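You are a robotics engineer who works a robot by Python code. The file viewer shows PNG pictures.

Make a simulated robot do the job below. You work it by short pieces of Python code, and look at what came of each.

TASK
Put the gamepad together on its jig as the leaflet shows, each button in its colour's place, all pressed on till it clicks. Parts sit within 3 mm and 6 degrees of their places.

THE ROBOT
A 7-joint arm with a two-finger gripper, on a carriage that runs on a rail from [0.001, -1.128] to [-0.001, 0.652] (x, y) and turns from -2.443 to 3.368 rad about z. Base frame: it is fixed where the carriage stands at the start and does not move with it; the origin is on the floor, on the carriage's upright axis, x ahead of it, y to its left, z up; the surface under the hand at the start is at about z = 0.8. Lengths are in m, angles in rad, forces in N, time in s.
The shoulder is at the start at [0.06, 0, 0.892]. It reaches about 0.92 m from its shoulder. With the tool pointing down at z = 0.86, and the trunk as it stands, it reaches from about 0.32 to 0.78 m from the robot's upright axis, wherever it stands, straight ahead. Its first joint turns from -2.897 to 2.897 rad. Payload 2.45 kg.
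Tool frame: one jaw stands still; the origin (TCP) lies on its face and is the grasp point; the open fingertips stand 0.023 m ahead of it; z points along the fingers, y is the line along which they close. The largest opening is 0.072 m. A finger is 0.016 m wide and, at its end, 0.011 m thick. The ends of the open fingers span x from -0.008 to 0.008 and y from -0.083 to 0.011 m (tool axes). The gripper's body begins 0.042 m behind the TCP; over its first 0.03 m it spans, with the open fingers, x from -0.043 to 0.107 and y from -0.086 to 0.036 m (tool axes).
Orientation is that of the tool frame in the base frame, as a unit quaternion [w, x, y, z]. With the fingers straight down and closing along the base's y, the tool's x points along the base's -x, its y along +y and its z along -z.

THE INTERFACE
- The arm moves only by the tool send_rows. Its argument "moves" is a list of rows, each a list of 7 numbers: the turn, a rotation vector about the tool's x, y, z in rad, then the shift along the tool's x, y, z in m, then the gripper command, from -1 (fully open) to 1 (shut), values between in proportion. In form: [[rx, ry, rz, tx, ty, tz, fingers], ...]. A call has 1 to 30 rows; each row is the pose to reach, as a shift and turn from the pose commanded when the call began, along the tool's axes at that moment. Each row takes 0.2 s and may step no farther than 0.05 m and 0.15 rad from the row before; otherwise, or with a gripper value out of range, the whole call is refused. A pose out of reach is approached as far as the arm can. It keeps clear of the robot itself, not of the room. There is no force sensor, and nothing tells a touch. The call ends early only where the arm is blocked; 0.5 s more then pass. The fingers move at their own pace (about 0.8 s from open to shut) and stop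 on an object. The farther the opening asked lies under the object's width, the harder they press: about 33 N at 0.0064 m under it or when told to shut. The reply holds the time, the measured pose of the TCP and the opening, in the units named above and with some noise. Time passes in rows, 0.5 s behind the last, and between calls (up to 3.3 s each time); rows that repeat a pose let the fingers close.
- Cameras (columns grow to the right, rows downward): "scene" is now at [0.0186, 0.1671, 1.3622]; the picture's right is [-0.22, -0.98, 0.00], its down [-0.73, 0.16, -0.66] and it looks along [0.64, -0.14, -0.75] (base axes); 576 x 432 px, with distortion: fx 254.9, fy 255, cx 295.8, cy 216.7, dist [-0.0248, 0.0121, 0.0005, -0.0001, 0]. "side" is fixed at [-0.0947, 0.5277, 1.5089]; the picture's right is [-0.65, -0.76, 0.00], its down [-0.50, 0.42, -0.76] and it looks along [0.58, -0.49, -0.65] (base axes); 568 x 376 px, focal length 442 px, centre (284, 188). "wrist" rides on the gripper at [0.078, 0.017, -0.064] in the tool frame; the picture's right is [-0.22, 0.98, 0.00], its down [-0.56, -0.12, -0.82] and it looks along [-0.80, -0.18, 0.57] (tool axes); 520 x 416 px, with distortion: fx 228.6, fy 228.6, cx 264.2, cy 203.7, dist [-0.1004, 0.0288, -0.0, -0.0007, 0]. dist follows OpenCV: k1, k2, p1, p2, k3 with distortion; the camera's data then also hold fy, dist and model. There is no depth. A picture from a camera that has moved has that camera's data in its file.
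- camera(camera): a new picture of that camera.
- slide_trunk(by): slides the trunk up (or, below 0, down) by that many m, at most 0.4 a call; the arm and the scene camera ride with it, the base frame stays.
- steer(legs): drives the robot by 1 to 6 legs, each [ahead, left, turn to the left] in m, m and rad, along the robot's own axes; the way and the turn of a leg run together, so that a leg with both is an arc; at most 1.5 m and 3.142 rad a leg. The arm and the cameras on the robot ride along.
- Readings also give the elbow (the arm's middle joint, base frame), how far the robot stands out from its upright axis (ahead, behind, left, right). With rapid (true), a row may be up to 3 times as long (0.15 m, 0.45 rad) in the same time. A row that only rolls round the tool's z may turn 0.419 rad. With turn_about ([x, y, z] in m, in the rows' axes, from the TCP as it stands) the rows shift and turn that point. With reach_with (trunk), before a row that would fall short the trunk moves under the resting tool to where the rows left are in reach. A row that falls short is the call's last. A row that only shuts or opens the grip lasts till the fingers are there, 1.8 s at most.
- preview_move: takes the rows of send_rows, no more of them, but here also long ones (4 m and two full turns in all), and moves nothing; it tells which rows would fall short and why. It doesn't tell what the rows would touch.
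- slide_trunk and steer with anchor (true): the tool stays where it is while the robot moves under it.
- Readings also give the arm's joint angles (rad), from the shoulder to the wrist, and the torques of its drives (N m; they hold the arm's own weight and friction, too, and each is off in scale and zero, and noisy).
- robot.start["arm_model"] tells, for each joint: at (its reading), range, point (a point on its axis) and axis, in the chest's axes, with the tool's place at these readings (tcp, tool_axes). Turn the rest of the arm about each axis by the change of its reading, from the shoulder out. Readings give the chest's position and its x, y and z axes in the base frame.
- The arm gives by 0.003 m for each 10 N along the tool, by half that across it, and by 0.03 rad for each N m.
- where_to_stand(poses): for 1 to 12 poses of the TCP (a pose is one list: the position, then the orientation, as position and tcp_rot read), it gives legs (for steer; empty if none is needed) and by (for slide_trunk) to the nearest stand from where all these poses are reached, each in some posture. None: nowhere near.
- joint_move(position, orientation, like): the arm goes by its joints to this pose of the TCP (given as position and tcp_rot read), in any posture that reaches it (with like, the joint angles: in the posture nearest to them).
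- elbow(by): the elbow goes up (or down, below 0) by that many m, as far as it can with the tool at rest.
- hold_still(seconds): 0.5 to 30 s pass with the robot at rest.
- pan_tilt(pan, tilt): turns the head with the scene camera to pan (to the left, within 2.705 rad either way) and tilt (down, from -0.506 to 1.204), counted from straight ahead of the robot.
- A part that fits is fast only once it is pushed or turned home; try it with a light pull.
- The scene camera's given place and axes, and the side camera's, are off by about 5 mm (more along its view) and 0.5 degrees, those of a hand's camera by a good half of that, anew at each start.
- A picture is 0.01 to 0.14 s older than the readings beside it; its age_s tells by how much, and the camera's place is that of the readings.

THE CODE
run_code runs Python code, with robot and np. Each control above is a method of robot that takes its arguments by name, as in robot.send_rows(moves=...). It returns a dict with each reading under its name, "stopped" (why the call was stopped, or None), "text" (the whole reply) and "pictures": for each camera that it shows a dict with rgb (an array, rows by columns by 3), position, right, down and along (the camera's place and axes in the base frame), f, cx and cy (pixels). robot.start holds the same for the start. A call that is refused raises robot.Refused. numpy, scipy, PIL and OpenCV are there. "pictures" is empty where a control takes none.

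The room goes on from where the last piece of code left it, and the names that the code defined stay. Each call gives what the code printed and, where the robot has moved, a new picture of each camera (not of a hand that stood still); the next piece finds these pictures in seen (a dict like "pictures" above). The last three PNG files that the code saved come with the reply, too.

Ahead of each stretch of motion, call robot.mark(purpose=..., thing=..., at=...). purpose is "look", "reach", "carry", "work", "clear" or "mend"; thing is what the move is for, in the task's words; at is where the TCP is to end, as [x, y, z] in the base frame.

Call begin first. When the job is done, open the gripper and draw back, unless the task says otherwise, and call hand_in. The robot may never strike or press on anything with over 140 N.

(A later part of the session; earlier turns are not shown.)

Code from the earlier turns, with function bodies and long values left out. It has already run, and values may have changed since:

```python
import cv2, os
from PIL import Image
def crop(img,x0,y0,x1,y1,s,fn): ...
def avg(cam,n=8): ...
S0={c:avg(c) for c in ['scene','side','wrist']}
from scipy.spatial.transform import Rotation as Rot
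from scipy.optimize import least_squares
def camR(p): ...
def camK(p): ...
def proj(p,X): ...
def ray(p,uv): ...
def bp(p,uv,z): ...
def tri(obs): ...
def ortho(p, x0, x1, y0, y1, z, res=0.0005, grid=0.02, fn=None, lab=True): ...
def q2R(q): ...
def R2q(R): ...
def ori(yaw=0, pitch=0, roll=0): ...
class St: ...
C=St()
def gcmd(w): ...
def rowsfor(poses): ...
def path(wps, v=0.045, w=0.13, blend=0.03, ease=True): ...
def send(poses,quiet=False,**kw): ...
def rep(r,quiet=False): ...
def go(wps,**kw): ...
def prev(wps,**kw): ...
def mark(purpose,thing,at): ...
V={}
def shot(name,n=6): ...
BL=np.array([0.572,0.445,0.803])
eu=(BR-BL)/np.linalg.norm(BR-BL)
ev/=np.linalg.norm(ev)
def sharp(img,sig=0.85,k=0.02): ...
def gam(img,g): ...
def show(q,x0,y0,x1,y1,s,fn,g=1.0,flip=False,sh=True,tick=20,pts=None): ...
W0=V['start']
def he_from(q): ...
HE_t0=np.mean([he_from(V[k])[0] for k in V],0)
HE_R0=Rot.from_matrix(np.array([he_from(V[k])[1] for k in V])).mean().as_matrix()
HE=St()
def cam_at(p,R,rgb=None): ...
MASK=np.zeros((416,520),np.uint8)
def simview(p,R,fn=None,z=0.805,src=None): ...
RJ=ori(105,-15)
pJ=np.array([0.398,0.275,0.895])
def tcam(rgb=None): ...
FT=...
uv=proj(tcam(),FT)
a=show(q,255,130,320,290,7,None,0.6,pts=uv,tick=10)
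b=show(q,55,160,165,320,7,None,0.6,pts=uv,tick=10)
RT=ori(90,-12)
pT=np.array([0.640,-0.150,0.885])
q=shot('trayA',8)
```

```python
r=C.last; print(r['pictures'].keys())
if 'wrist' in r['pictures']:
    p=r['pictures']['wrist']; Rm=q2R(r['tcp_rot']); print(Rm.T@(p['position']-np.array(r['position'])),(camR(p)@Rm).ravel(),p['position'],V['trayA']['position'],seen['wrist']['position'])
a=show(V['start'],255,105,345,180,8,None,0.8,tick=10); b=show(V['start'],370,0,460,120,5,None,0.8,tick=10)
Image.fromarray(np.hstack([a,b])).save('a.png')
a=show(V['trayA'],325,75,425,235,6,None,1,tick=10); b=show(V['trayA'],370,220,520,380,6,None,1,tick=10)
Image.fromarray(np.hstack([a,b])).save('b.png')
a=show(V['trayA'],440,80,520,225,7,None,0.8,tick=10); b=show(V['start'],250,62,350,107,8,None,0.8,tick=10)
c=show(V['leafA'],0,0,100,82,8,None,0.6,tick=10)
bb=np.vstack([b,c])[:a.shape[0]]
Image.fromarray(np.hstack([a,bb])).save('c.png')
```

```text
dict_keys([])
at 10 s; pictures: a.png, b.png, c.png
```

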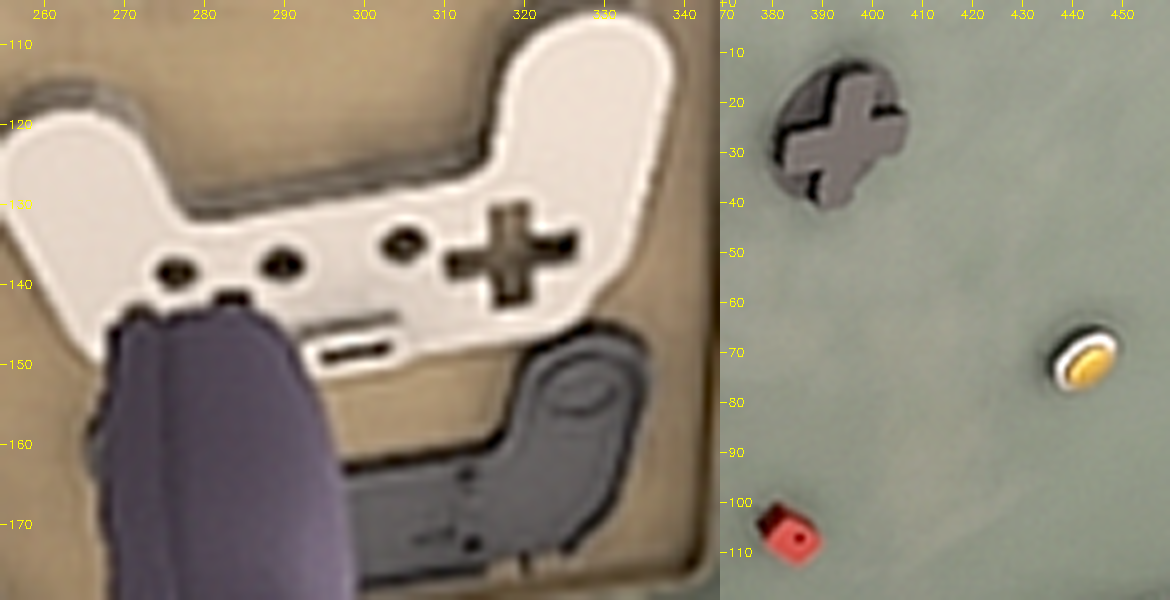

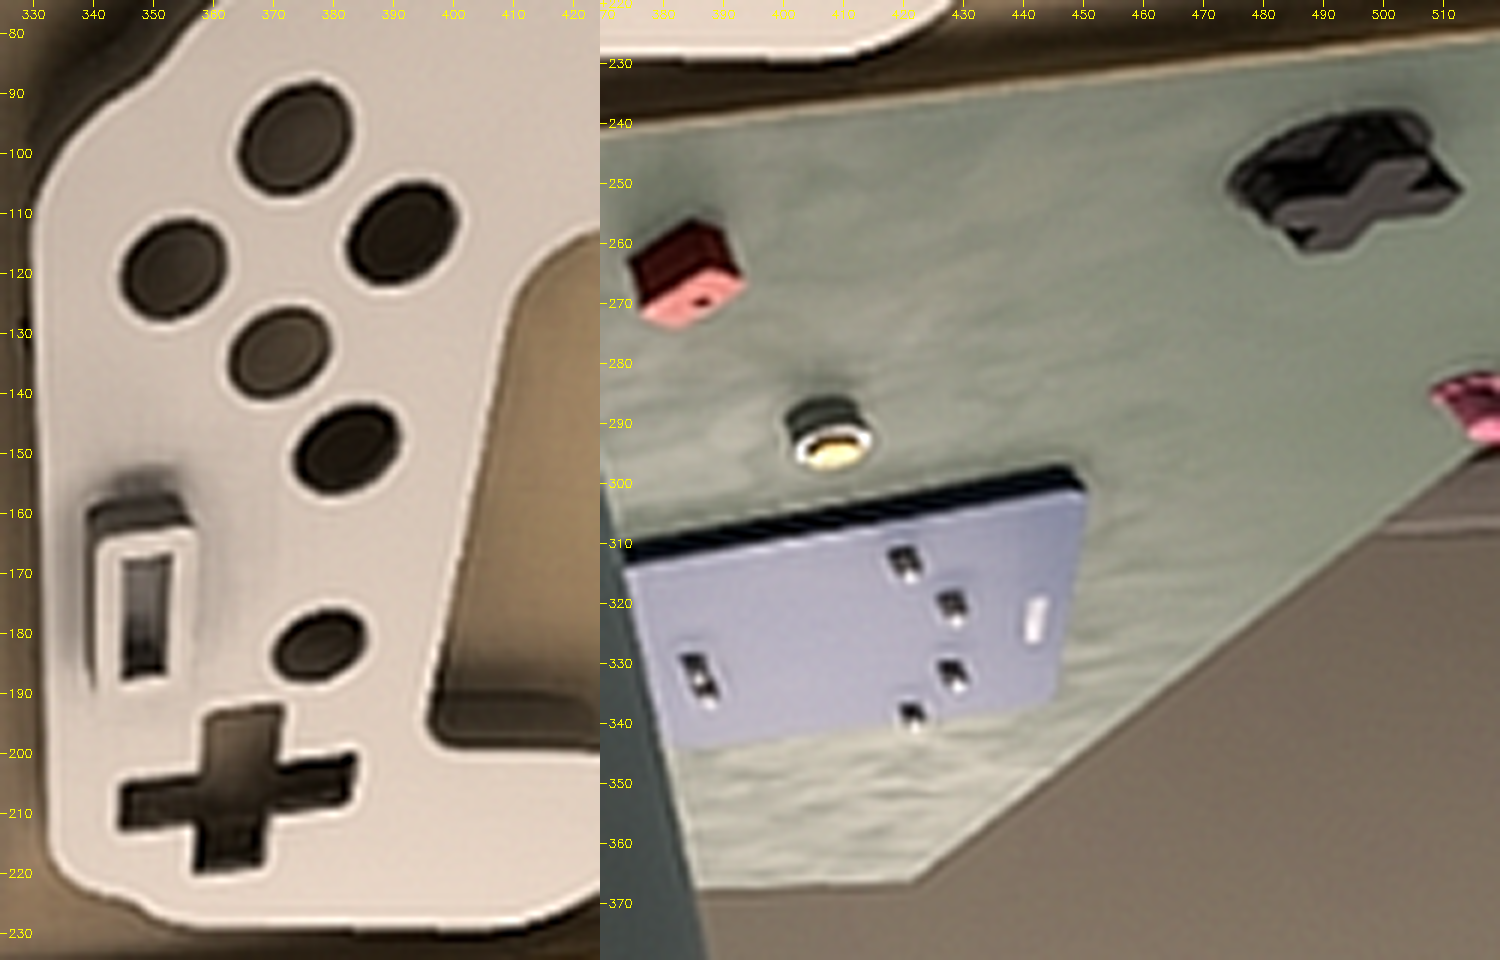

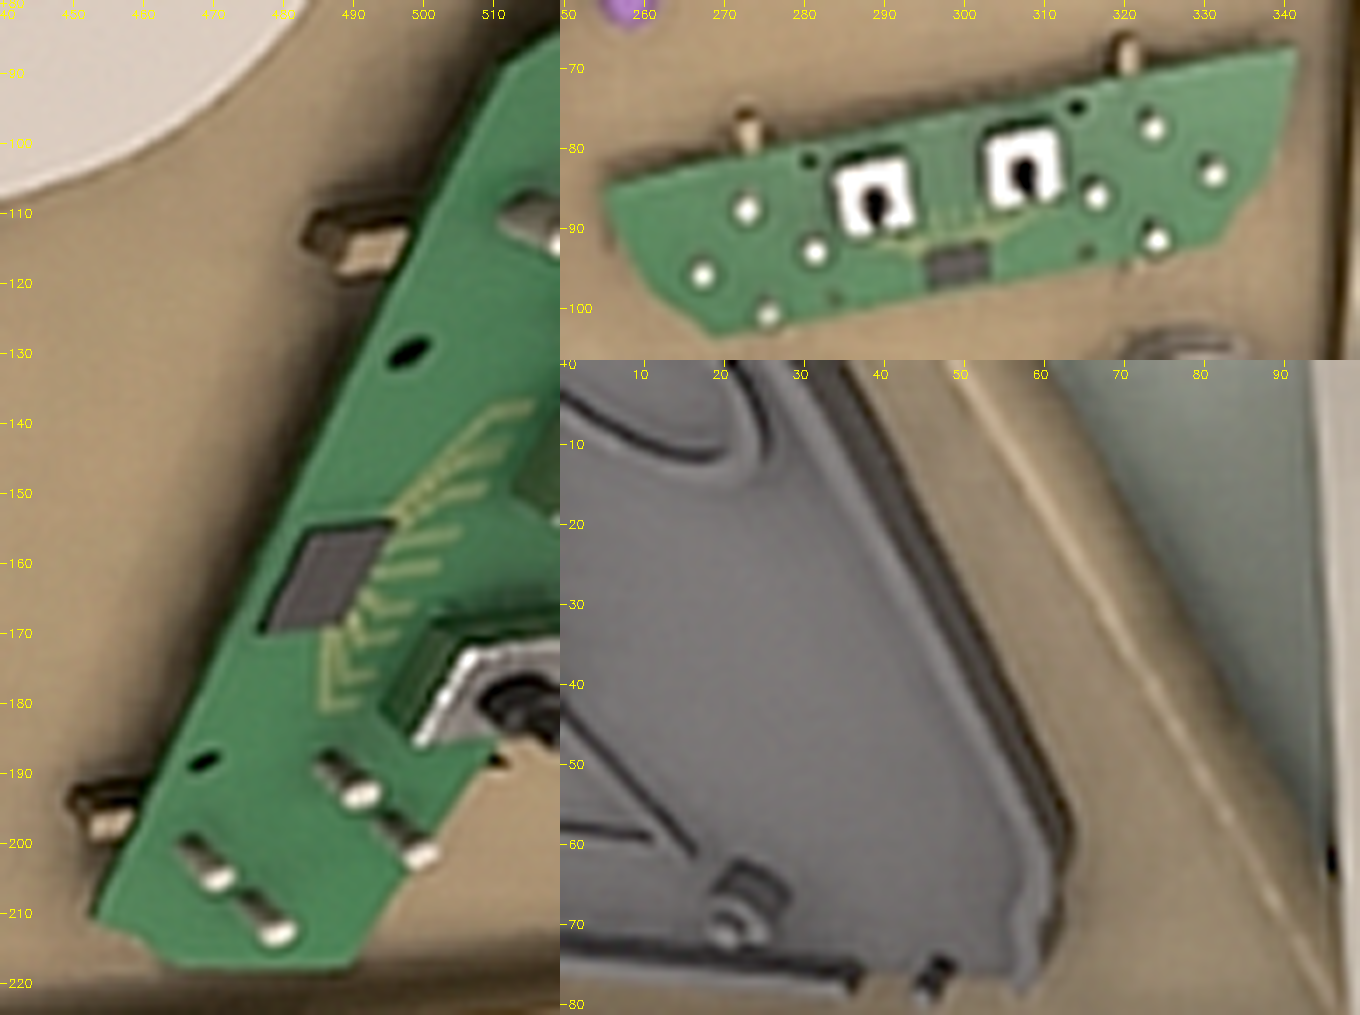

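```python
OBS={}
def ob(view,**kw):
    for k,uv in kw.items(): OBS.setdefault(k,{})[view]=np.array(uv,float)
ob('start',tsL=(304.9,135.0),tsR=(289.75,137.6),tbB=(276.5,138.6),tcross=(318.4,136.4),tslot=(298.9,148.5),trigA=(385.3,107.1),motA=(443.3,72.7),dpad=(394.5,27.9),
   hRR=(283.9,98.75),hRL=(315.4,93.0),hFL=(314.1,74.9),pLr=(316.6,86.1),pLf=(323.75,77.6),pLb=(324.1,91.5),pLl=(331.25,83.4),chip=(299.25,94.5))
ob('trayA',tsL=(377.8,182.2),tsR=(382.2,149.3),tbB=(391.5,113.5),tcross=(364.0,206.7),tslot=(348.8,178.0),trigA=(386.5,269.8),motA=(408.3,295.5),dpad=(497.5,253.3),
   hRR=(497.8,129.8),hRL=(468.6,188.4),hFL=(510.5,188.2),pLr=(491.2,192.9),pLf=(499.6,201.6),pLb=(470.4,204.8),pLl=(479.1,212.8),chip=(486.2,161.9),postRL=(233.5,209.5),tpinL=(229.5,220.5))
ob('leafA',postRL=(20.4,70.75),tpinL=(45.6,78.6))
# leaflet: automatic matches on the rectified sheet
def rect_leaf(q,res=0.001):
    a=np.arange(-0.02,0.45,res); b=np.arange(0.33,-0.02,-res); A,B=np.meshgrid(a,b)
    X=BL+A[...,None]*eu+B[...,None]*ev; uv=proj(q,X).astype(np.float32)
    g=cv2.cvtColor(q['rgb'],cv2.COLOR_RGB2GRAY).astype(np.float32)
    im=cv2.remap(g,uv[...,0],uv[...,1],cv2.INTER_CUBIC)
    ok=np.ones(g.shape,np.uint8)
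    if g.shape==(416,520): ok=1-cv2.dilate(MASK,np.ones((7,7)))
    cz=(X-q['position'])@q['along']; cn=np.linalg.norm(X-q['position'],axis=-1)
    m=cv2.remap(ok,uv[...,0],uv[...,1],cv2.INTER_NEAREST)*(cz/cn>0.5)
    return im,m,uv
V['scene']=S0['scene'];V['side']=S0['side']
RL={k:rect_leaf(V[k]) for k in ['leafA','leafB','start','jigA','side','scene']}
cnt={}
for ref in ['leafA','leafB']:
    im,m,uv=RL[ref]; h=14
    me=cv2.erode(m.astype(np.uint8),np.ones((2*h+3,2*h+3))); me[:45]=0; me[-35:]=0; me[:,:40]=0; me[:,-45:]=0
    if ref=='leafB': me[cv2.erode(RL['leafA'][1].astype(np.uint8),np.ones((2*h+3,2*h+3)))>0]=0
    cs=cv2.goodFeaturesToTrack(cv2.GaussianBlur(im,(0,0),1.5),45,0.05,22,mask=me,blockSize=9).reshape(-1,2).astype(int)
    for x,y in cs:
        nm='L%s_%d_%d'%(ref[-1],x,y); o={ref:uv[y,x].astype(float)}
        for k in RL:
            if k==ref or (ref=='leafB' and k=='leafA'): continue
            im2,m2,uv2=RL[k]; s=16 if k in('side','scene') else 10
            if y-h-s<0 or x-h-s<0 or y+h+s+1>im.shape[0] or x+h+s+1>im.shape[1]: continue
            sg=1.6 if k in('side','scene','start') else 0.6
            T=cv2.GaussianBlur(im,(0,0),sg)[y-h:y+h+1,x-h:x+h+1]
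            sc=cv2.matchTemplate(im2[y-h-s:y+h+s+1,x-h-s:x+h+s+1],T,cv2.TM_CCOEFF_NORMED)
            i,j=np.unravel_index(sc.argmax(),sc.shape)
            if sc[i,j]<0.88 or min(i,j)==0 or max(i,j)==2*s: continue
            dy=0.5*(sc[i-1,j]-sc[i+1,j])/(sc[i-1,j]-2*sc[i,j]+sc[i+1,j]); dx=0.5*(sc[i,j-1]-sc[i,j+1])/(sc[i,j-1]-2*sc[i,j]+sc[i,j+1])
            yy,xx=y+i-s+dy,x+j-s+dx
            if not m2[int(yy)-h:int(yy)+h+2,int(xx)-h:int(xx)+h+2].all(): continue
            o[k]=proj(V[k],BL+(-0.02+xx*0.001)*eu+(0.33-yy*0.001)*ev); cnt[k]=cnt.get(k,0)+1
        if len(o)>1: OBS[nm]=o
print(cnt,len(OBS))
FING=[([0.008,0.0005,0.023],(267.9,145.2)),([0.008,-0.0724,0.023],(134.3,170.3)),([-0.008,-0.0724,0.023],(151.2,187.6))]
FLINES=[([0.008,0.0005],(269.5,252)),([0.008,-0.0724],(94.8,267)),([-0.008,-0.0724],(120.2,277))]
def posecam(p,R,t,Rc,base=None):
    M=Rc@R.T; d=dict(base or W0); d.update(position=p+R@t,right=M[0],down=M[1],along=M[2]); return d
def meas_pose(q):
    # mean of the move's reading and the picture's own reading
    R2=camR(q).T@HE_R0; p2=q['position']-R2@HE_t0
    return (q['pm']+p2)/2, Rot.from_matrix(np.array([q['Rm'],R2])).mean().as_matrix()
from scipy.sparse import lil_matrix
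def BA(use_f=True,verbose=True):
    views=sorted({v for o in OBS.values() if len(o)>1 for v in o}); names=[k for k in OBS if len(OBS[k])>1]
    vi={v:6+6*i for i,v in enumerate(views)}; o0=6+6*len(views)
    X0=np.array([tri([(V[v],uv) for v,uv in OBS[k].items()])[0] for k in names])
    mp={v:meas_pose(V[v]) for v in views if v not in('scene','side')}
    idx={v:np.array([i for i,k in enumerate(names) if v in OBS[k]]) for v in views}
    uvs={v:np.array([OBS[names[i]][v] for i in idx[v]]) for v in views}
    def cams(x):
        t=HE_t0+x[:3]*1e-3; Rc=Rot.from_rotvec(x[3:6]*1e-3).as_matrix()@HE_R0; cs={}; ps={}
        for v in views:
            d=x[vi[v]:vi[v]+6]*1e-3
            if v in mp:
                p=mp[v][0]+d[:3]; R=Rot.from_rotvec(d[3:]).as_matrix()@mp[v][1]; cs[v]=posecam(p,R,t,Rc,V[v]); ps[v]=(p,R)
            else:
                M=camR(V[v])@Rot.from_rotvec(d[3:]).as_matrix().T; c=dict(V[v]); c.update(position=V[v]['position']+d[:3],right=M[0],down=M[1],along=M[2]); cs[v]=c
        return t,Rc,cs,ps
    def f(x,det=False):
        t,Rc,cs,ps=cams(x); X=X0+x[o0:].reshape(-1,3)*1e-3
        r=[x[:3]/4,x[3:6]/5]; dd={}
        for v in views:
            d=x[vi[v]:vi[v]+6]
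            r+= [d[:3]/0.45,d[3:]/1.8] if v in mp else [d[:3]/7,d[3:]/9]
            e=(proj(cs[v],X[idx[v]])-uvs[v]); dd[v]=e; e=e.ravel()/0.35
            r.append(e/(1+e*e/4)**0.25)
        tc=posecam(np.zeros(3),np.eye(3),t,Rc); fe=[]
        for P_,uv in FING: fe+=list(proj(tc,np.array(P_))-uv)
        for xy,uv in FLINES:
            zz=np.linspace(-0.045,-0.02,60); L=proj(tc,np.c_[np.tile(xy,(60,1)),zz]); fe.append(np.interp(uv[1],L[::-1,1],L[::-1,0])-uv[0])
        if use_f: r.append(np.array(fe)/1.0)
        if det: return dd,np.array(fe)
        return np.concatenate(r)
    s=least_squares(f,np.zeros(o0+3*len(names)),method='trf',max_nfev=25)
    t,Rc,cs,ps=cams(s.x); dd,fe=f(s.x,True); cov=np.linalg.inv(s.jac.T@s.jac)
    if verbose:
        print('HE',s.x[:6],'+-',np.sqrt(np.diag(cov)[:6]),'finger res',np.round(fe,1))
        for v in views: print(v,np.round(s.x[vi[v]:vi[v]+6],1),'rms %.2f'%np.sqrt((dd[v]**2).mean()),len(dd[v]),[(names[idx[v][i]],np.round(dd[v][i],1)) for i in np.where(np.abs(dd[v]).max(1)>1.0)[0]][:4])
    return t,Rc,cs,ps,dict(zip(names,X0+s.x[o0:].reshape(-1,3)*1e-3))
_=BA(False)
t,Rc,CS,PS,XP=BA(True)
for k in XP:
    if k[0]!='L': print(k,XP[k])
```

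```text
{'start': 37, 'side': 46, 'scene': 60, 'leafB': 25, 'jigA': 1} 79
HE [-0.0792 -0.0871 -2.2373  0.7453  0.983  -1.8098] +- [0.6699 0.7389 2.8323 2.1551 1.817  1.4301] finger res [-4.4 -7.7  2.9 -8.2  2.5 -7.4 -6.5 -2.5 -0. ]
jigA [-0.   0.  -0.  -0.   0.1  0.1] rms 0.01 1 []
leafA [-0.8  0.2  0.1  0.3 -0.2  0.3] rms 0.08 47 []
leafB [ 0.6 -0.1 -0.  -0.6 -0.5 -0.4] rms 0.07 41 []
scene [ 4.  -2.5 -3.1 -1.3  1.3  3.2] rms 0.07 60 []
side [ 2.3  1.8  2.  -1.4 -5.2  3.1] rms 0.06 46 []
start [ 0.1 -0.  -0.   0.4  0.2  0.2] rms 0.18 53 [('hFL', array([1.6, 0.2]))]
trayA [ 0.1  0.  -0.  -0.2  0.1 -0.6] rms 0.11 18 []
HE [-0.8641 -2.0314  4.7999  0.1966  0.1631 -2.5634] +- [0.3882 0.3182 0.5468 1.9823 1.6427 1.3758] finger res [-1.   0.1  0.5 -0.3  1.   0.5 -1.5 -0.8  1.8]
jigA [-0.   0.1  0.1  0.2 -0.2  0.3] rms 0.05 1 []
leafA [-1.   0.2  0.1  0.4  0.4 -0.2] rms 0.08 47 []
leafB [ 0.5  0.  -0.  -0.3 -0.1 -0.7] rms 0.07 41 []
scene [ 6.  -3.3 -7.6 -0.8  4.   2.6] rms 0.07 60 []
side [ 3.6  0.8 -2.   0.  -3.6  3.3] rms 0.06 46 []
start [ 0.5  0.2 -0.1  0.6 -0.7 -0.5] rms 0.19 53 [('hFL', array([1.6, 0.2]))]
trayA [ 0.1 -0.5 -0.1 -0.5 -0.4  0.1] rms 0.12 18 []
tsL [ 0.5659 -0.0881  0.8164]
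tsR [ 0.5659 -0.1181  0.8164]
tbB [ 0.5628 -0.144   0.8164]
tcross [ 0.5748 -0.0622  0.8164]
tslot [ 0.5909 -0.103   0.8248]
trigA [0.5355 0.0611 0.8111]
motA [0.4893 0.147  0.8092]
dpad [0.408  0.0523 0.809 ]
hRR [ 0.484  -0.1171  0.8109]
hRL [ 0.4842 -0.0632  0.8111]
hFL [ 0.452  -0.061   0.8144]
pLr [ 0.469  -0.0611  0.8175]
pLf [ 0.4571 -0.049   0.8175]
pLb [ 0.4811 -0.0491  0.8174]
pLl [ 0.4692 -0.0372  0.8176]
chip [ 0.4812 -0.0903  0.8117]
postRL [ 0.6905 -0.0761  0.8144]
tpinL [ 0.6997 -0.0602  0.812 ]
at 10 s; pictures: none, as the robot has not moved
```

```python
HE.t,HE.R=t,Rc
def cam(name):
    if name in CS: c=dict(CS[name]); c['rgb']=V[name]['rgb']; return c
    p,R=meas_pose(V[name]); return cam_at(p,R,V[name]['rgb'])
def shp(c,g=0.7):
    c=dict(c); c['rgb']=gam(sharp(c['rgb']),g); return c
a=ortho(shp(cam('trayA'),0.6),0.59,0.76,-0.26,0.0,0.808,0.0002,0.01,'a.png')
a=ortho(shp(cam('leafA'),0.6),0.62,0.74,-0.11,0.0,0.808,0.0002,0.01)
b=ortho(shp(cam('start'),0.6),0.62,0.74,-0.11,0.0,0.808,0.0002,0.01)
Image.fromarray(np.hstack([a,b])).save('b.png')
```

```text
at 10 s; pictures: a.png, b.png
```

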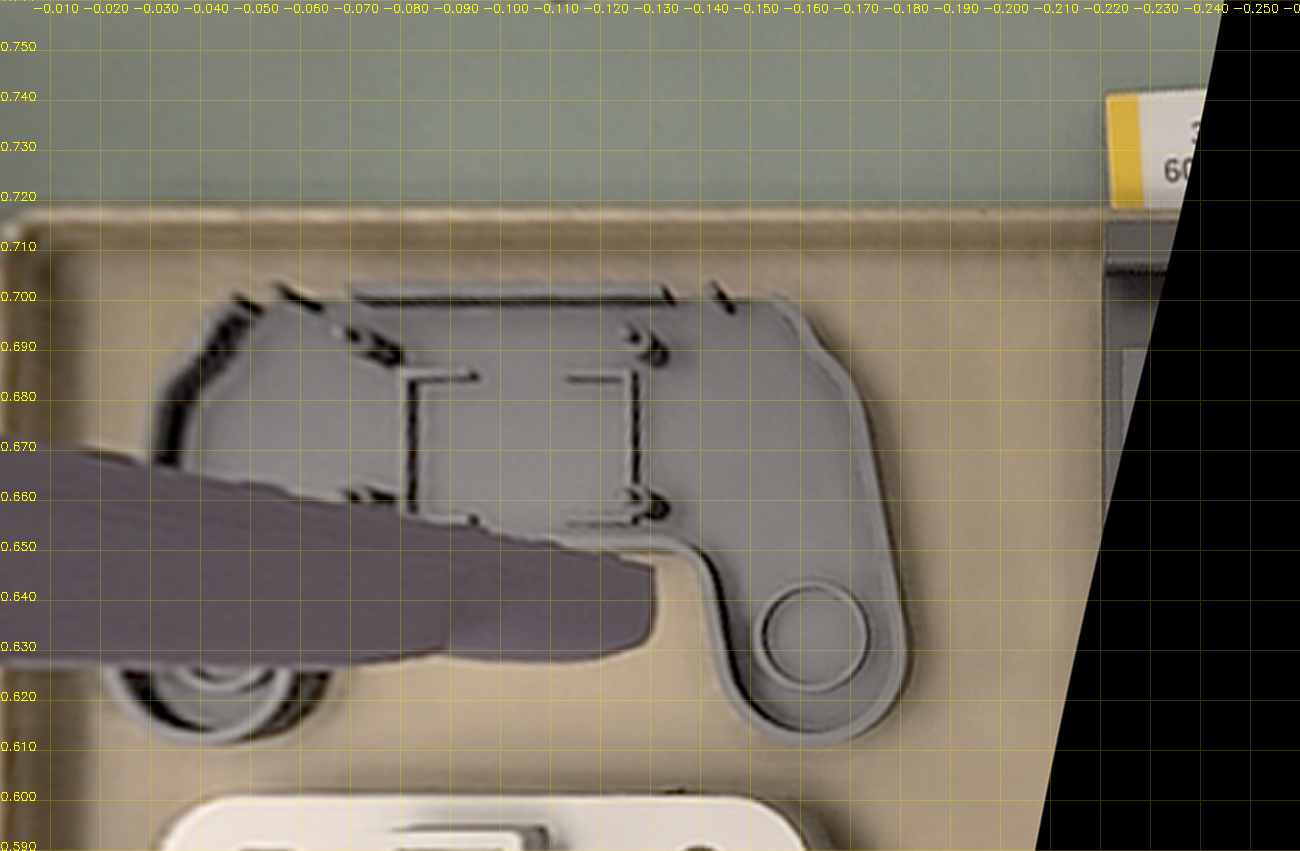

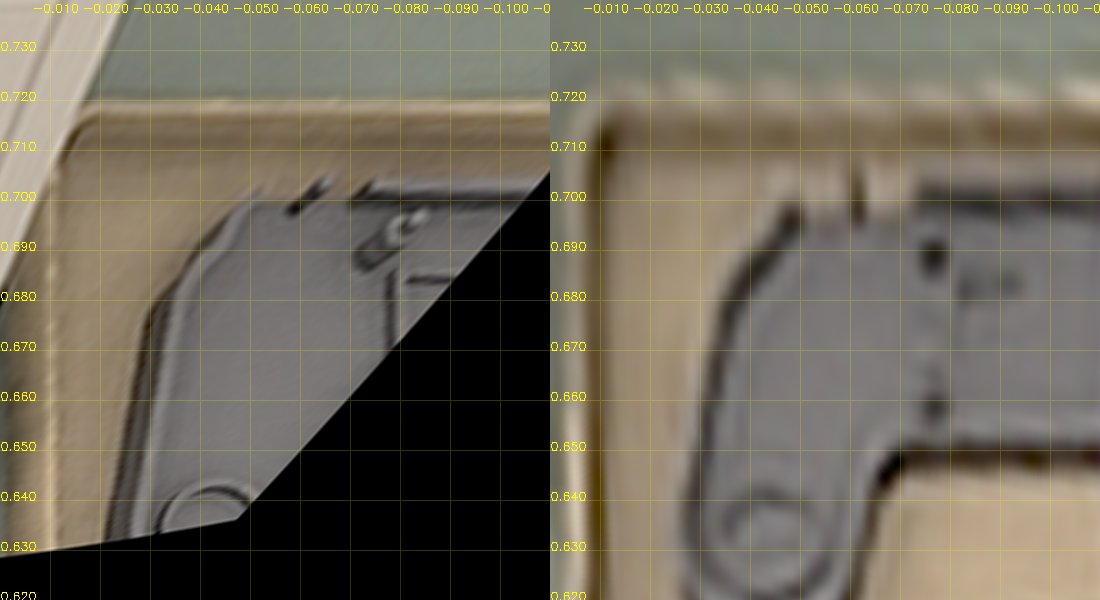

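```python
show(V['trayA'],180,120,280,260,9,'a.png',0.55,tick=10)
show(V['leafA'],0,20,110,150,9,'b.png',0.55,tick=10)
```

```text
at 10 s; pictures: a.png, b.png
```

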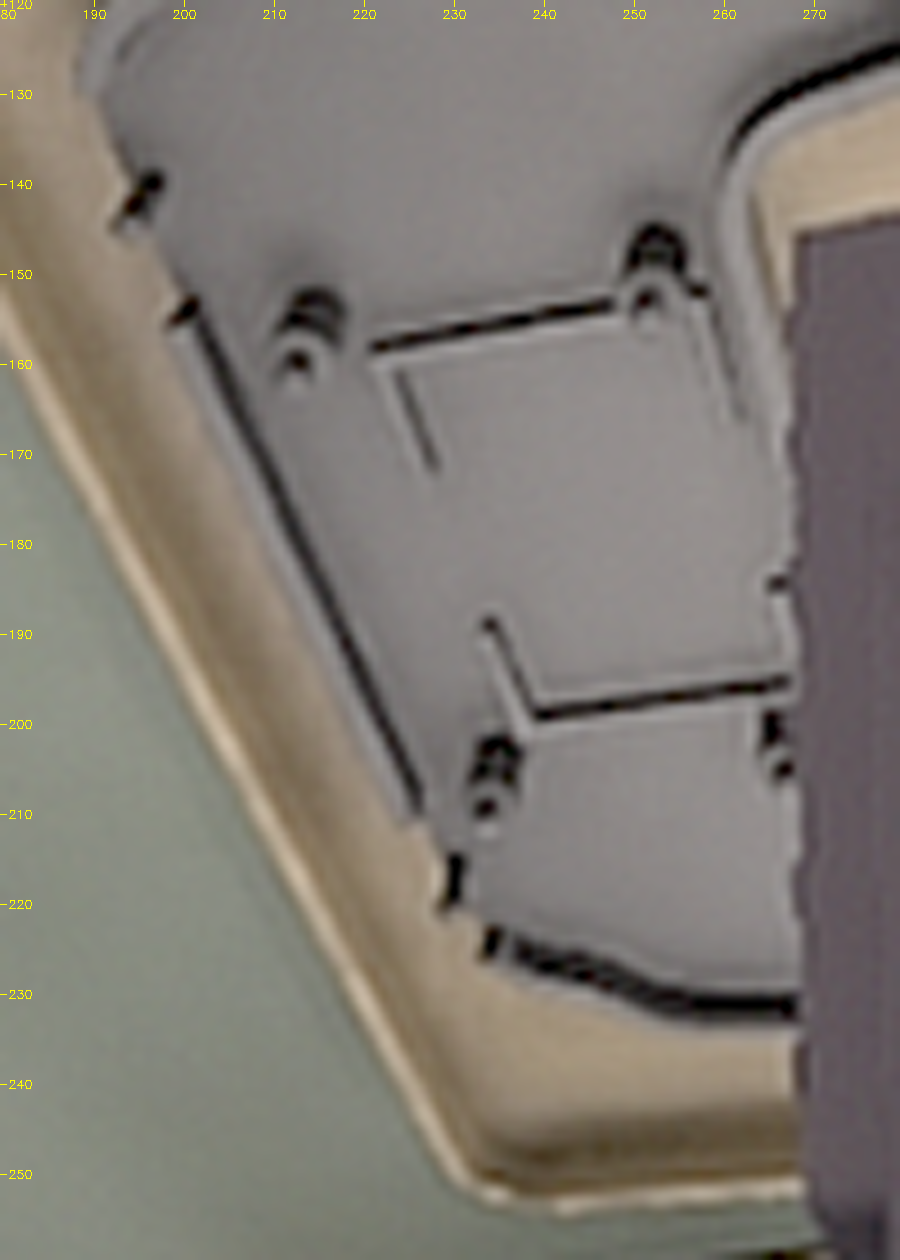

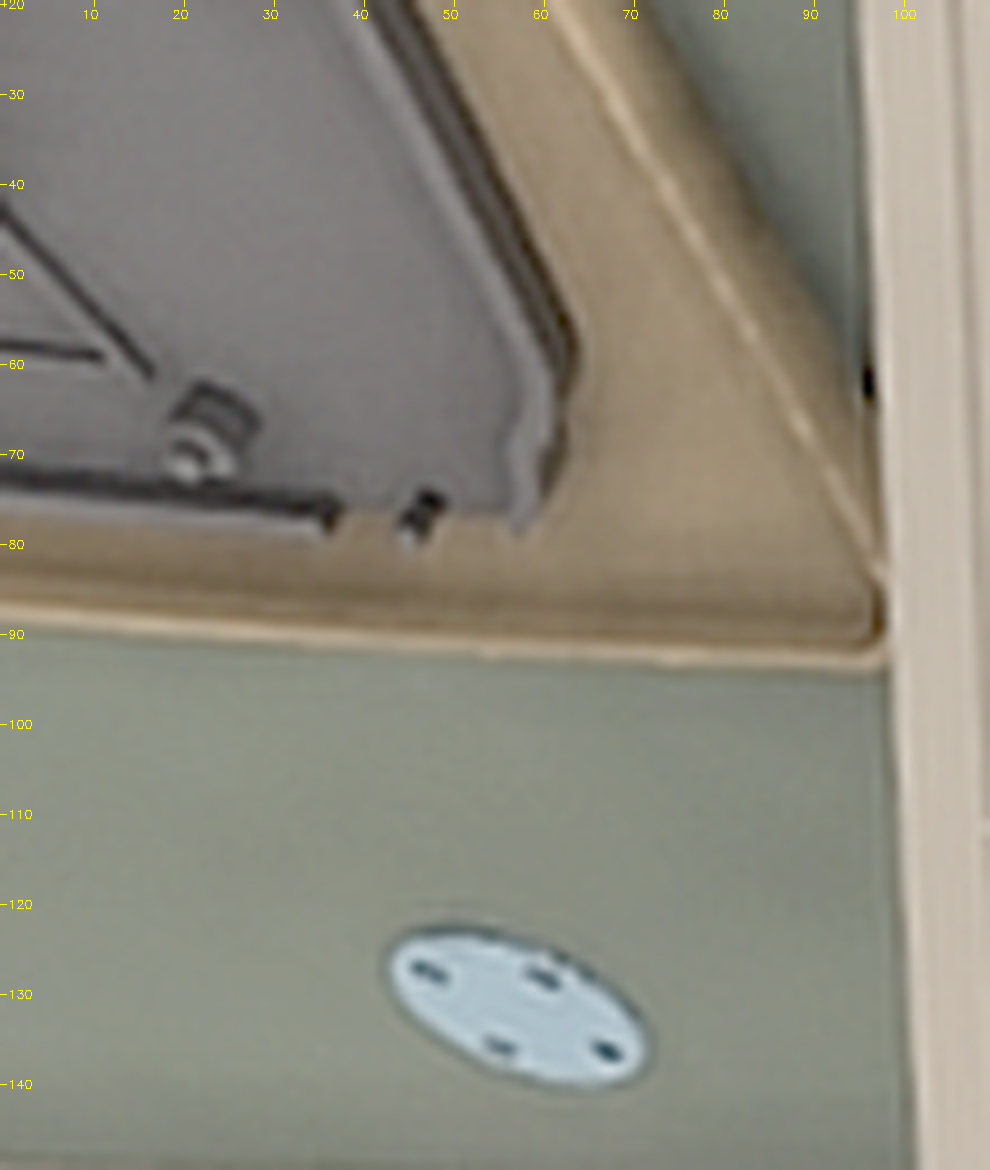

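```python
cA,cL,cS,cJ=cam('trayA'),cam('leafA'),cam('start'),cam('jigA')
def px(x0,y0,s,X,Y): return np.array([x0+X/s-.5,y0+Y/s-.5])
T=lambda X,Y:px(180,120,9,X,Y); Lf=lambda X,Y:px(0,20,9,X,Y)
for nm,a,b in [('post tip',T(485,829),Lf(188,468)),('tpin tip',T(449,917),Lf(408,540)),('tpin base',T(458,860),Lf(434,500)),('rear wall end top',T(410,826),Lf(322,535)),('pocket corner top',T(527,731),Lf(135,380)),('wall left end top',T(490,966),Lf(520,530))]:
    print(nm,*tri([(cA,a),(cL,b)]))
for nm,b in [('h1',Lf(428,971)),('h2',Lf(543,977)),('h3',Lf(607,1051)),('h4',Lf(499,1047))]:
    print(nm,bp(cL,b,0.80),*tri([(cA,np.array([108.5,178.7])),(cL,b)]))
# rim line: intersect planes
def plane(c,u1,u2):
    n=np.cross(*ray(c,np.array([u1,u2]))); n/=np.linalg.norm(n); return n,n@c['position']
def line2(c1,a1,a2,c2,b1,b2):
    n,d=plane(c2,b1,b2); out=[]
    for a in (a1,a2):
        v=ray(c1,a)[0]; out.append(c1['position']+v*(d-n@c1['position'])/(n@v))
    return np.array(out)
print('rim top',line2(cA,T(100,510),T(420,1115),cL,Lf(10,613),Lf(800,660)))
print('rear wall outer top',line2(cA,T(175,335),T(400,822),cL,Lf(5,517),Lf(310,535)))
print('rear wall inner top',line2(cA,T(192,325),T(415,812),cL,Lf(5,493),Lf(310,516)))
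print('rear wall inner base',line2(cA,T(207,318),T(423,790),cL,Lf(5,462),Lf(310,490)))
```

```text
post tip [ 0.6903 -0.0753  0.8162] [array([-0.1 ,  0.06]), array([-0.07, -0.12])]
tpin tip [ 0.6996 -0.0604  0.8134] [array([-0.03,  0.02]), array([-0.02, -0.03])]
tpin base [ 0.6999 -0.0608  0.8053] [array([-0.16,  0.1 ]), array([-0.09, -0.2 ])]
rear wall end top [ 0.701  -0.0719  0.811 ] [array([-0.48,  0.32]), array([-0.29, -0.57])]
pocket corner top [ 0.6858 -0.0802  0.8079] [array([-0.43,  0.27]), array([-0.37, -0.57])]
wall left end top [ 0.6992 -0.0488  0.8107] [array([-0.17,  0.11]), array([-0.09, -0.21])]
h1 [ 0.7873 -0.1228  0.8   ] [ 0.7943 -0.1261  0.8014] [array([ 5.69, -3.35]), array([0.71, 4.13])]
h2 [ 0.7878 -0.1057  0.8   ] [ 0.8066 -0.12    0.7905] [array([ 5.25, -3.09]), array([0.58, 3.87])]
h3 [ 0.8049 -0.1062  0.8   ] [ 0.8168 -0.117   0.7894] [array([-0.29,  0.19]), array([-0.04, -0.22])]
h4 [ 0.8047 -0.1234  0.8   ] [ 0.8044 -0.1231  0.8002] [array([-0.09,  0.06]), array([-0.01, -0.07])]
rim top [[ 0.714  -0.1187  0.8137]
 [ 0.7158 -0.0243  0.8114]]
rear wall outer top [[ 0.6932 -0.1412  0.8261]
 [ 0.6998 -0.0755  0.8138]]
rear wall inner top [[ 0.696  -0.1371  0.817 ]
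 [ 0.6989 -0.0745  0.8115]]
rear wall inner base [[ 0.7003 -0.1312  0.8051]
 [ 0.7001 -0.0718  0.8053]]
at 10 s; pictures: none, as the robot has not moved
```

```python
print('post RR',bp(cA,T(296,378),0.8162),'post FR',bp(cA,T(648,317),0.8162),'tpinR',bp(cA,T(124,230),0.8134))
print('front outer top',bp(cA,np.array([T(748,215),T(770,320),T(790,400)]),0.811),'inner',bp(cA,np.array([T(720,225),T(745,330),T(775,440)]),0.811))
print('rear outer',bp(cA,np.array([T(170,330),T(400,822)]),0.811))
R90=ori(90,0)
p1=np.array([0.6465,-0.1023,0.841])
go([(p1,R90,gcmd(0.0555))])
q=shot('bs1',8)
show(q,100,0,400,280,4,'a.png',0.6)
```

```text
post RR [ 0.6896 -0.13    0.8162] post FR [ 0.6588 -0.13    0.8162] tpinR [ 0.6999 -0.1448  0.8134]
front outer top [[ 0.6497 -0.1348  0.811 ]
 [ 0.6501 -0.1248  0.811 ]
 [ 0.6501 -0.1167  0.811 ]] inner [[ 0.6522 -0.1343  0.811 ]
 [ 0.6523 -0.1243  0.811 ]
 [ 0.6522 -0.1129  0.811 ]]
rear outer [[ 0.7011 -0.1338  0.811 ]
 [ 0.7012 -0.073   0.811 ]]
t 11.0 cmd [ 0.6465 -0.1023  0.841 ] dp mm [2.5 0.9 0.3] dr mrad [-4.2 -1.4  2.8] w 0.0557 q [ 0.42  0.78  0.42  1.4  -0.68  1.22 -1.83] tau [-0.06, -19.81, 2.71, -8.25, 0.01, -0.16, -0.02] chest z 0.8926
at 11 s; pictures: scene, wrist, side, a.png
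```

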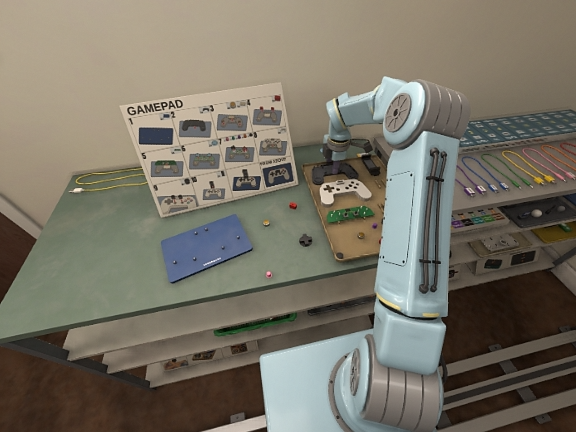

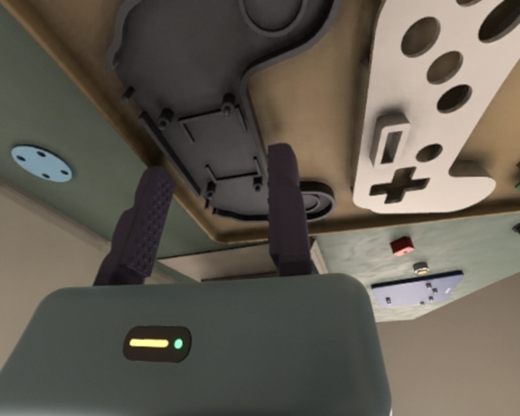

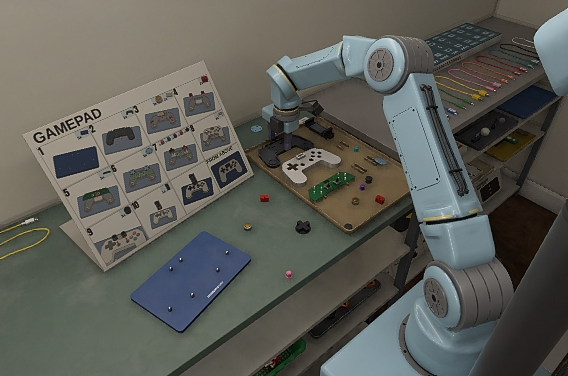

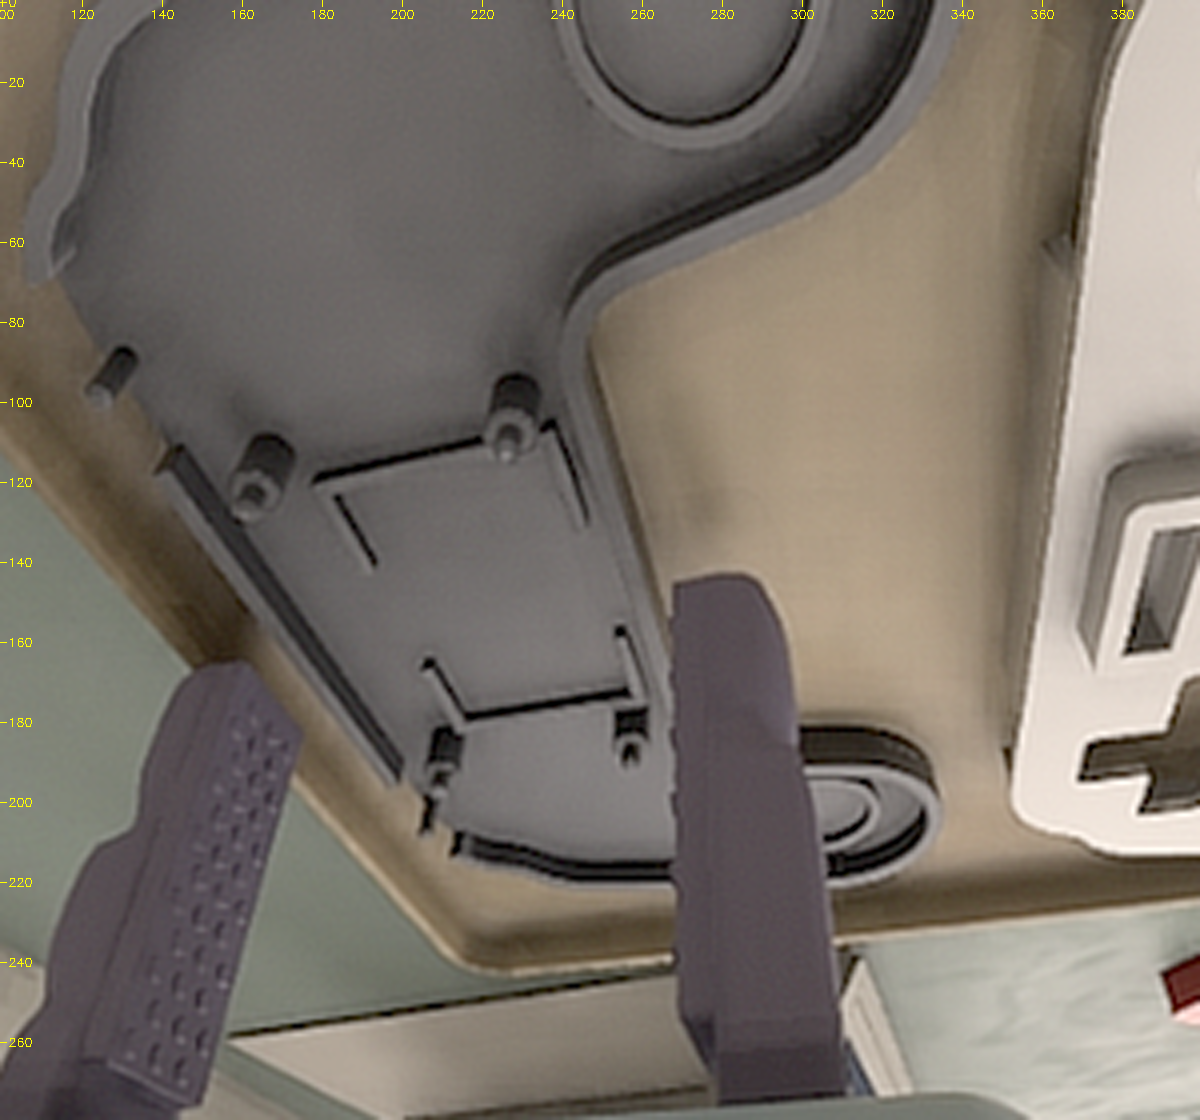

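```python
def gray(im): return cv2.cvtColor(im,cv2.COLOR_RGB2GRAY).astype(np.float32)
def opatch(c,X,h,res,g=None):
    a=np.arange(-h,h+1)*res; A,B=np.meshgrid(a,a,indexing='ij'); W=np.stack([X[0]+A,X[1]+B,np.full_like(A,X[2])],-1)
    uv=proj(c,W).astype(np.float32); g=gray(c['rgb']) if g is None else g
    ok=(uv[...,0].min()>0)&(uv[...,1].min()>0)&(uv[...,0].max()<g.shape[1]-1)&(uv[...,1].max()<g.shape[0]-1)
    return cv2.remap(g,uv[...,0],uv[...,1],cv2.INTER_CUBIC),ok,uv
def peak(sc):
    i,j=np.unravel_index(sc.argmax(),sc.shape)
    if min(i,j)==0 or i==sc.shape[0]-1 or j==sc.shape[1]-1: return i,j,0
    dy=0.5*(sc[i-1,j]-sc[i+1,j])/(sc[i-1,j]-2*sc[i,j]+sc[i+1,j]); dx=0.5*(sc[i,j-1]-sc[i,j+1])/(sc[i,j-1]-2*sc[i,j]+sc[i,j+1])
    return i+dy,j+dx,sc[i,j]
def automatch(new,ref,names,size=0.008,search=0.004,thr=0.8,res=0.00025):
    cn,cr=cam(new),cam(ref); h=int(size/res); s=int(search/res); out={}
    for k in names:
        X=XP[k]; Xr=bp(cr,OBS[k][ref],X[2]) if ref in OBS[k] else X
        Tm,ok,_=opatch(cr,Xr,h,res); I,ok2,_=opatch(cn,X,h+s,res)
        if not(ok and ok2): continue
        i,j,v=peak(cv2.matchTemplate(I,Tm,cv2.TM_CCOEFF_NORMED)); d=np.array([i-s,j-s,0])*res
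        out[k]=(round(float(v),2),np.round(d[:2]*1e3,1))
        if v>thr: OBS[k][new]=proj(cn,X+d)
    print(out)
for k in ['trayA','bs1']:
    q=V[k]; R2=camR(q).T@HE_R0; print(k,(q['pm']-q['cp'])*1e3,(q['position']-R2@HE_t0-q['cp'])*1e3)
OBS['hFL'].pop('trayA')
ob('trayA',tbL=(371.0,133.3),tbT=(353.3,119.5),tbR=(373.7,97.7),postRL=T(485,829),tpinL=T(449,917),postRR=T(296,378),postFR=T(648,317),tpinR=T(124,230),pad4=(108.5,178.7))
ob('leafA',postRL=Lf(188,468),tpinL=Lf(408,540),pad1=Lf(428,971),pad2=Lf(543,977),pad3=Lf(607,1051),pad4=Lf(499,1047))
for k in ['tbL','tbT','tbR']: XP[k]=bp(cA,OBS[k]['trayA'],0.8164)
automatch('bs1','trayA',['tsL','tsR','tbB','tbL','tbT','tcross','tslot'])
a=show(V['bs1'],115,80,275,215,7,None,0.55,tick=10); b=show(V['bs1'],5,135,80,190,7,None,0.8,tick=10); c=show(V['bs1'],380,230,455,310,7,None,0.8,tick=10)
Image.fromarray(np.hstack([a,np.vstack([b,c])])).save('a.png')
```

```text
trayA [-0.2  1.8  1.2] [-1.7697  1.4179  0.8466]
bs1 [2.5 0.9 0.3] [-0.6643  0.1988 -0.3827]
{'tsL': (0.99, array([1.1, 0.4])), 'tsR': (0.99, array([1.2, 0.3])), 'tbL': (0.99, array([1.2, 0.2])), 'tcross': (0.97, array([1.2, 0.1])), 'tslot': (0.97, array([1.3, 0.7]))}
at 11 s; pictures: a.png
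```

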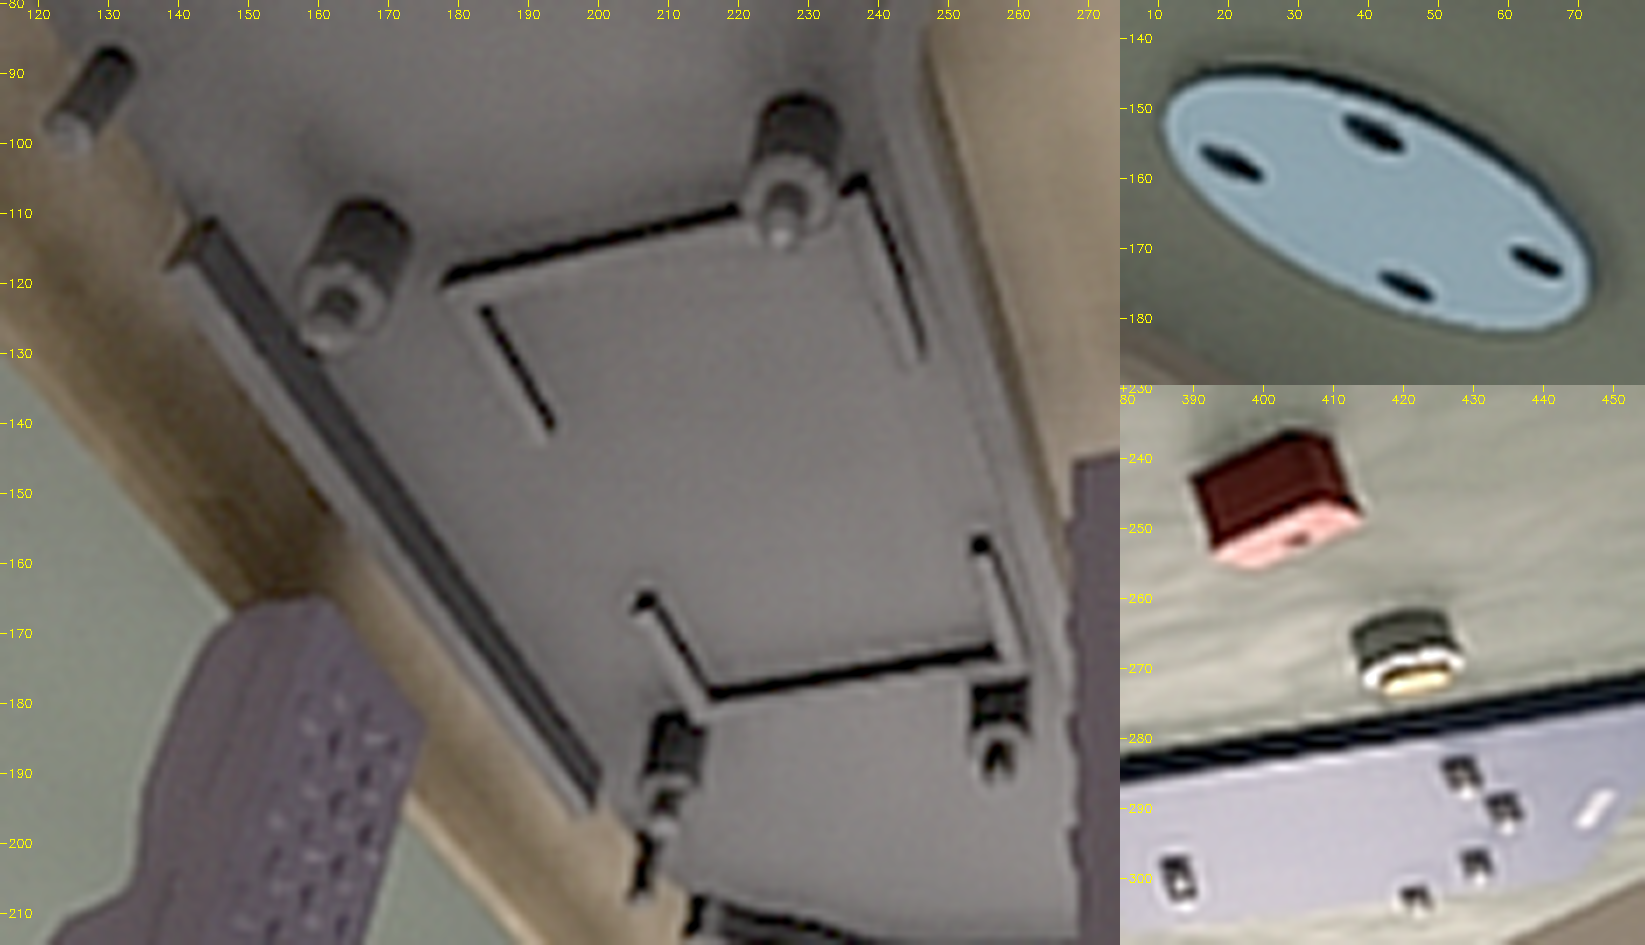

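```python
def meas_pose(q):
    R2=camR(q).T@HE_R0; p2=q['position']-R2@HE_t0
    return (0.5*q['pm']+p2+1.3*q['cp'])/2.8, Rot.from_matrix(np.array([q['Rm'],R2,q['cR']])).mean(weights=[0.6,1,0.4]).as_matrix()
B=lambda X,Y:px(115,80,7,X,Y); B2=lambda X,Y:px(5,135,7,X-1120,Y); B3=lambda X,Y:px(380,230,7,X-1120,Y-385)
ob('bs1',tpinR=B(69,136),postRR=B(325,335),postFR=B(782,232),postRL=B(661,826),tpinL=B(637,902),pad4=B2(1232,165),pad1=B2(1374,134),pad2=B2(1537,263),pad3=B2(1407,287),trigA=B3(1298,541),motA=B3(1407,684))
q=V['bs1']
FING.append(([0.008,-0.0561,0.023],tuple(px(100,0,4,243,663)))); FING.append(([-0.008,-0.0561,0.023],tuple(B(424,722))))
def rerun(use_f=True,verbose=True):
    global CS,PS,XP
    t,Rc,CS,PS,X=BA(use_f,verbose); XP.update(X); HE.t,HE.R=t,Rc
_=BA(False,True) 
rerun()
for k in XP:
    if k[:3] in('pos','tpi','pad','tsL','tsR'): print(k,XP[k])
cB=cam('bs1'); print('tcp',PS['bs1'][0])
print('rear outer',bp(cB,np.array([B(170,270),B(350,522),B(575,815)]),0.811))
print('rear inner top',bp(cB,np.array([B(195,255),B(592,805)]),0.811))
print('front outer',bp(cB,np.array([B(915,30),B(985,300),B(1060,600)]),0.811))
print('rim',bp(cB,np.array([B(0,345),B(470,850)]),0.812),bp(cB,np.array([B(0,385),B(440,850)]),0.812))
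```

```text
HE [-0.7442 -1.3627  0.3295 -0.0688  0.761  -2.3678] +- [0.6059 0.6022 2.0409 1.8929 1.7675 1.3598] finger res [-2.2 -5.6  2.5 -5.8  2.4 -5.   1.9 -6.   2.3 -4.1 -3.2 -1.6  1. ]
bs1 [-0.1  0.2 -0.1 -0.8 -0.3  0.3] rms 0.12 16 []
jigA [-0.   0.1  0.   0.1 -0.1  0.4] rms 0.04 1 []
leafA [-0.5 -0.1  0.1  0.9  0.1 -0. ] rms 0.07 51 []
leafB [ 0.5 -0.  -0.3 -0.3 -0.1 -0.6] rms 0.07 41 []
scene [ 4.4 -2.7 -4.1 -1.3  2.   2.7] rms 0.07 60 []
side [ 2.5  2.3  1.6 -1.1 -4.5  3. ] rms 0.05 46 []
start [ 0.1 -0.   0.1  0.7 -0.3  0.7] rms 0.11 52 []
trayA [ 0.1 -0.3  0.2  0.2 -0.6 -0.7] rms 0.13 22 []
HE [-1.0872 -2.1358  4.8331 -0.0047  0.0381 -2.7084] +- [0.3431 0.3055 0.4447 1.7413 1.5875 1.3139] finger res [-0.9 -0.2  0.4 -0.5  0.9  0.3  0.4 -0.6  1.2  1.2 -1.3 -1.2  1.6]
bs1 [-0.1 -0.3 -0.1 -0.7 -0.4  0.4] rms 0.11 16 []
jigA [-0.1  0.2  0.2  0.4 -0.5  0.9] rms 0.12 1 []
leafA [-0.7 -0.   0.1  1.   0.6 -0.6] rms 0.07 51 []
leafB [ 0.3  0.  -0.3 -0.1  0.3 -1. ] rms 0.07 41 []
scene [ 5.6 -2.8 -7.1 -0.9  3.7  2.5] rms 0.07 60 []
side [ 3.3  1.8 -1.2 -0.1 -3.5  3.2] rms 0.06 46 []
start [ 0.3  0.1  0.   0.8 -0.5  0.1] rms 0.11 52 []
trayA [ 0.2 -0.   0.2  0.3 -1.  -0.4] rms 0.13 22 []
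tsL [ 0.5664 -0.0883  0.8163]
tsR [ 0.5665 -0.1183  0.8162]
postRL [ 0.6909 -0.0755  0.8159]
tpinL [ 0.7004 -0.0607  0.8131]
postRR [ 0.6891 -0.1313  0.8184]
postFR [ 0.6589 -0.1311  0.818 ]
tpinR [ 0.7011 -0.1443  0.8117]
pad4 [ 0.8047 -0.1231  0.8002]
pad1 [ 0.7876 -0.1227  0.8002]
pad2 [ 0.7882 -0.1056  0.8002]
pad3 [ 0.8052 -0.106   0.8001]
tcp [ 0.6466 -0.1024  0.8408]
rear outer [[ 0.7015 -0.1341  0.811 ]
 [ 0.7019 -0.1112  0.811 ]
 [ 0.7016 -0.0731  0.811 ]]
rear inner top [[ 0.6991 -0.1347  0.811 ]
 [ 0.6993 -0.0741  0.811 ]]
front outer [[ 0.6492 -0.1377  0.811 ]
 [ 0.6498 -0.1191  0.811 ]
 [ 0.6509 -0.0908  0.811 ]]
rim [[ 0.7162 -0.1325  0.812 ]
 [ 0.7134 -0.0713  0.812 ]] [[ 0.7186 -0.1297  0.812 ]
 [ 0.7163 -0.072   0.812 ]]
at 11 s; pictures: none, as the robot has not moved
```

```python
def now(q):
    R2=camR(q).T@HE_R0; p2=q['position']-R2@HE_t0
    print('picture reading dp',np.round((p2-q['cp'])*1e3,1),'dr',np.round(Rot.from_matrix(R2@q['cR'].T).as_rotvec()*1e3,1))
go([([0.6464,-0.1027,0.8295],R90,None)],v=0.005)
q=shot('bs2',6); now(q)
automatch('bs2','trayA',['tsL','tsR','tbB','tbL','tbT','tcross','tslot'])
show(q,100,40,400,240,4,'a.png',0.55)
```

```text
t 12.1 cmd [ 0.6464 -0.1027  0.8295] dp mm [-0.2  1.5  6.2] dr mrad [ -2.8 -31.1   2.8] w 0.0554 q [ 0.42  0.78  0.43  1.43 -0.67  1.16 -1.8 ] tau [0.07, -13.35, 1.26, -3.38, 0.15, 0.28, -0.09] chest z 0.893
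picture reading dp [-0.4  1.5  5.8] dr [ -6.  -28.5   3.9]
{'tsL': (0.99, array([ 0.9, -2.5])), 'tcross': (0.96, array([ 0.6, -3.3])), 'tslot': (0.96, array([ 0.4, -2.8]))}
at 12 s; pictures: scene, wrist, side, a.png
```

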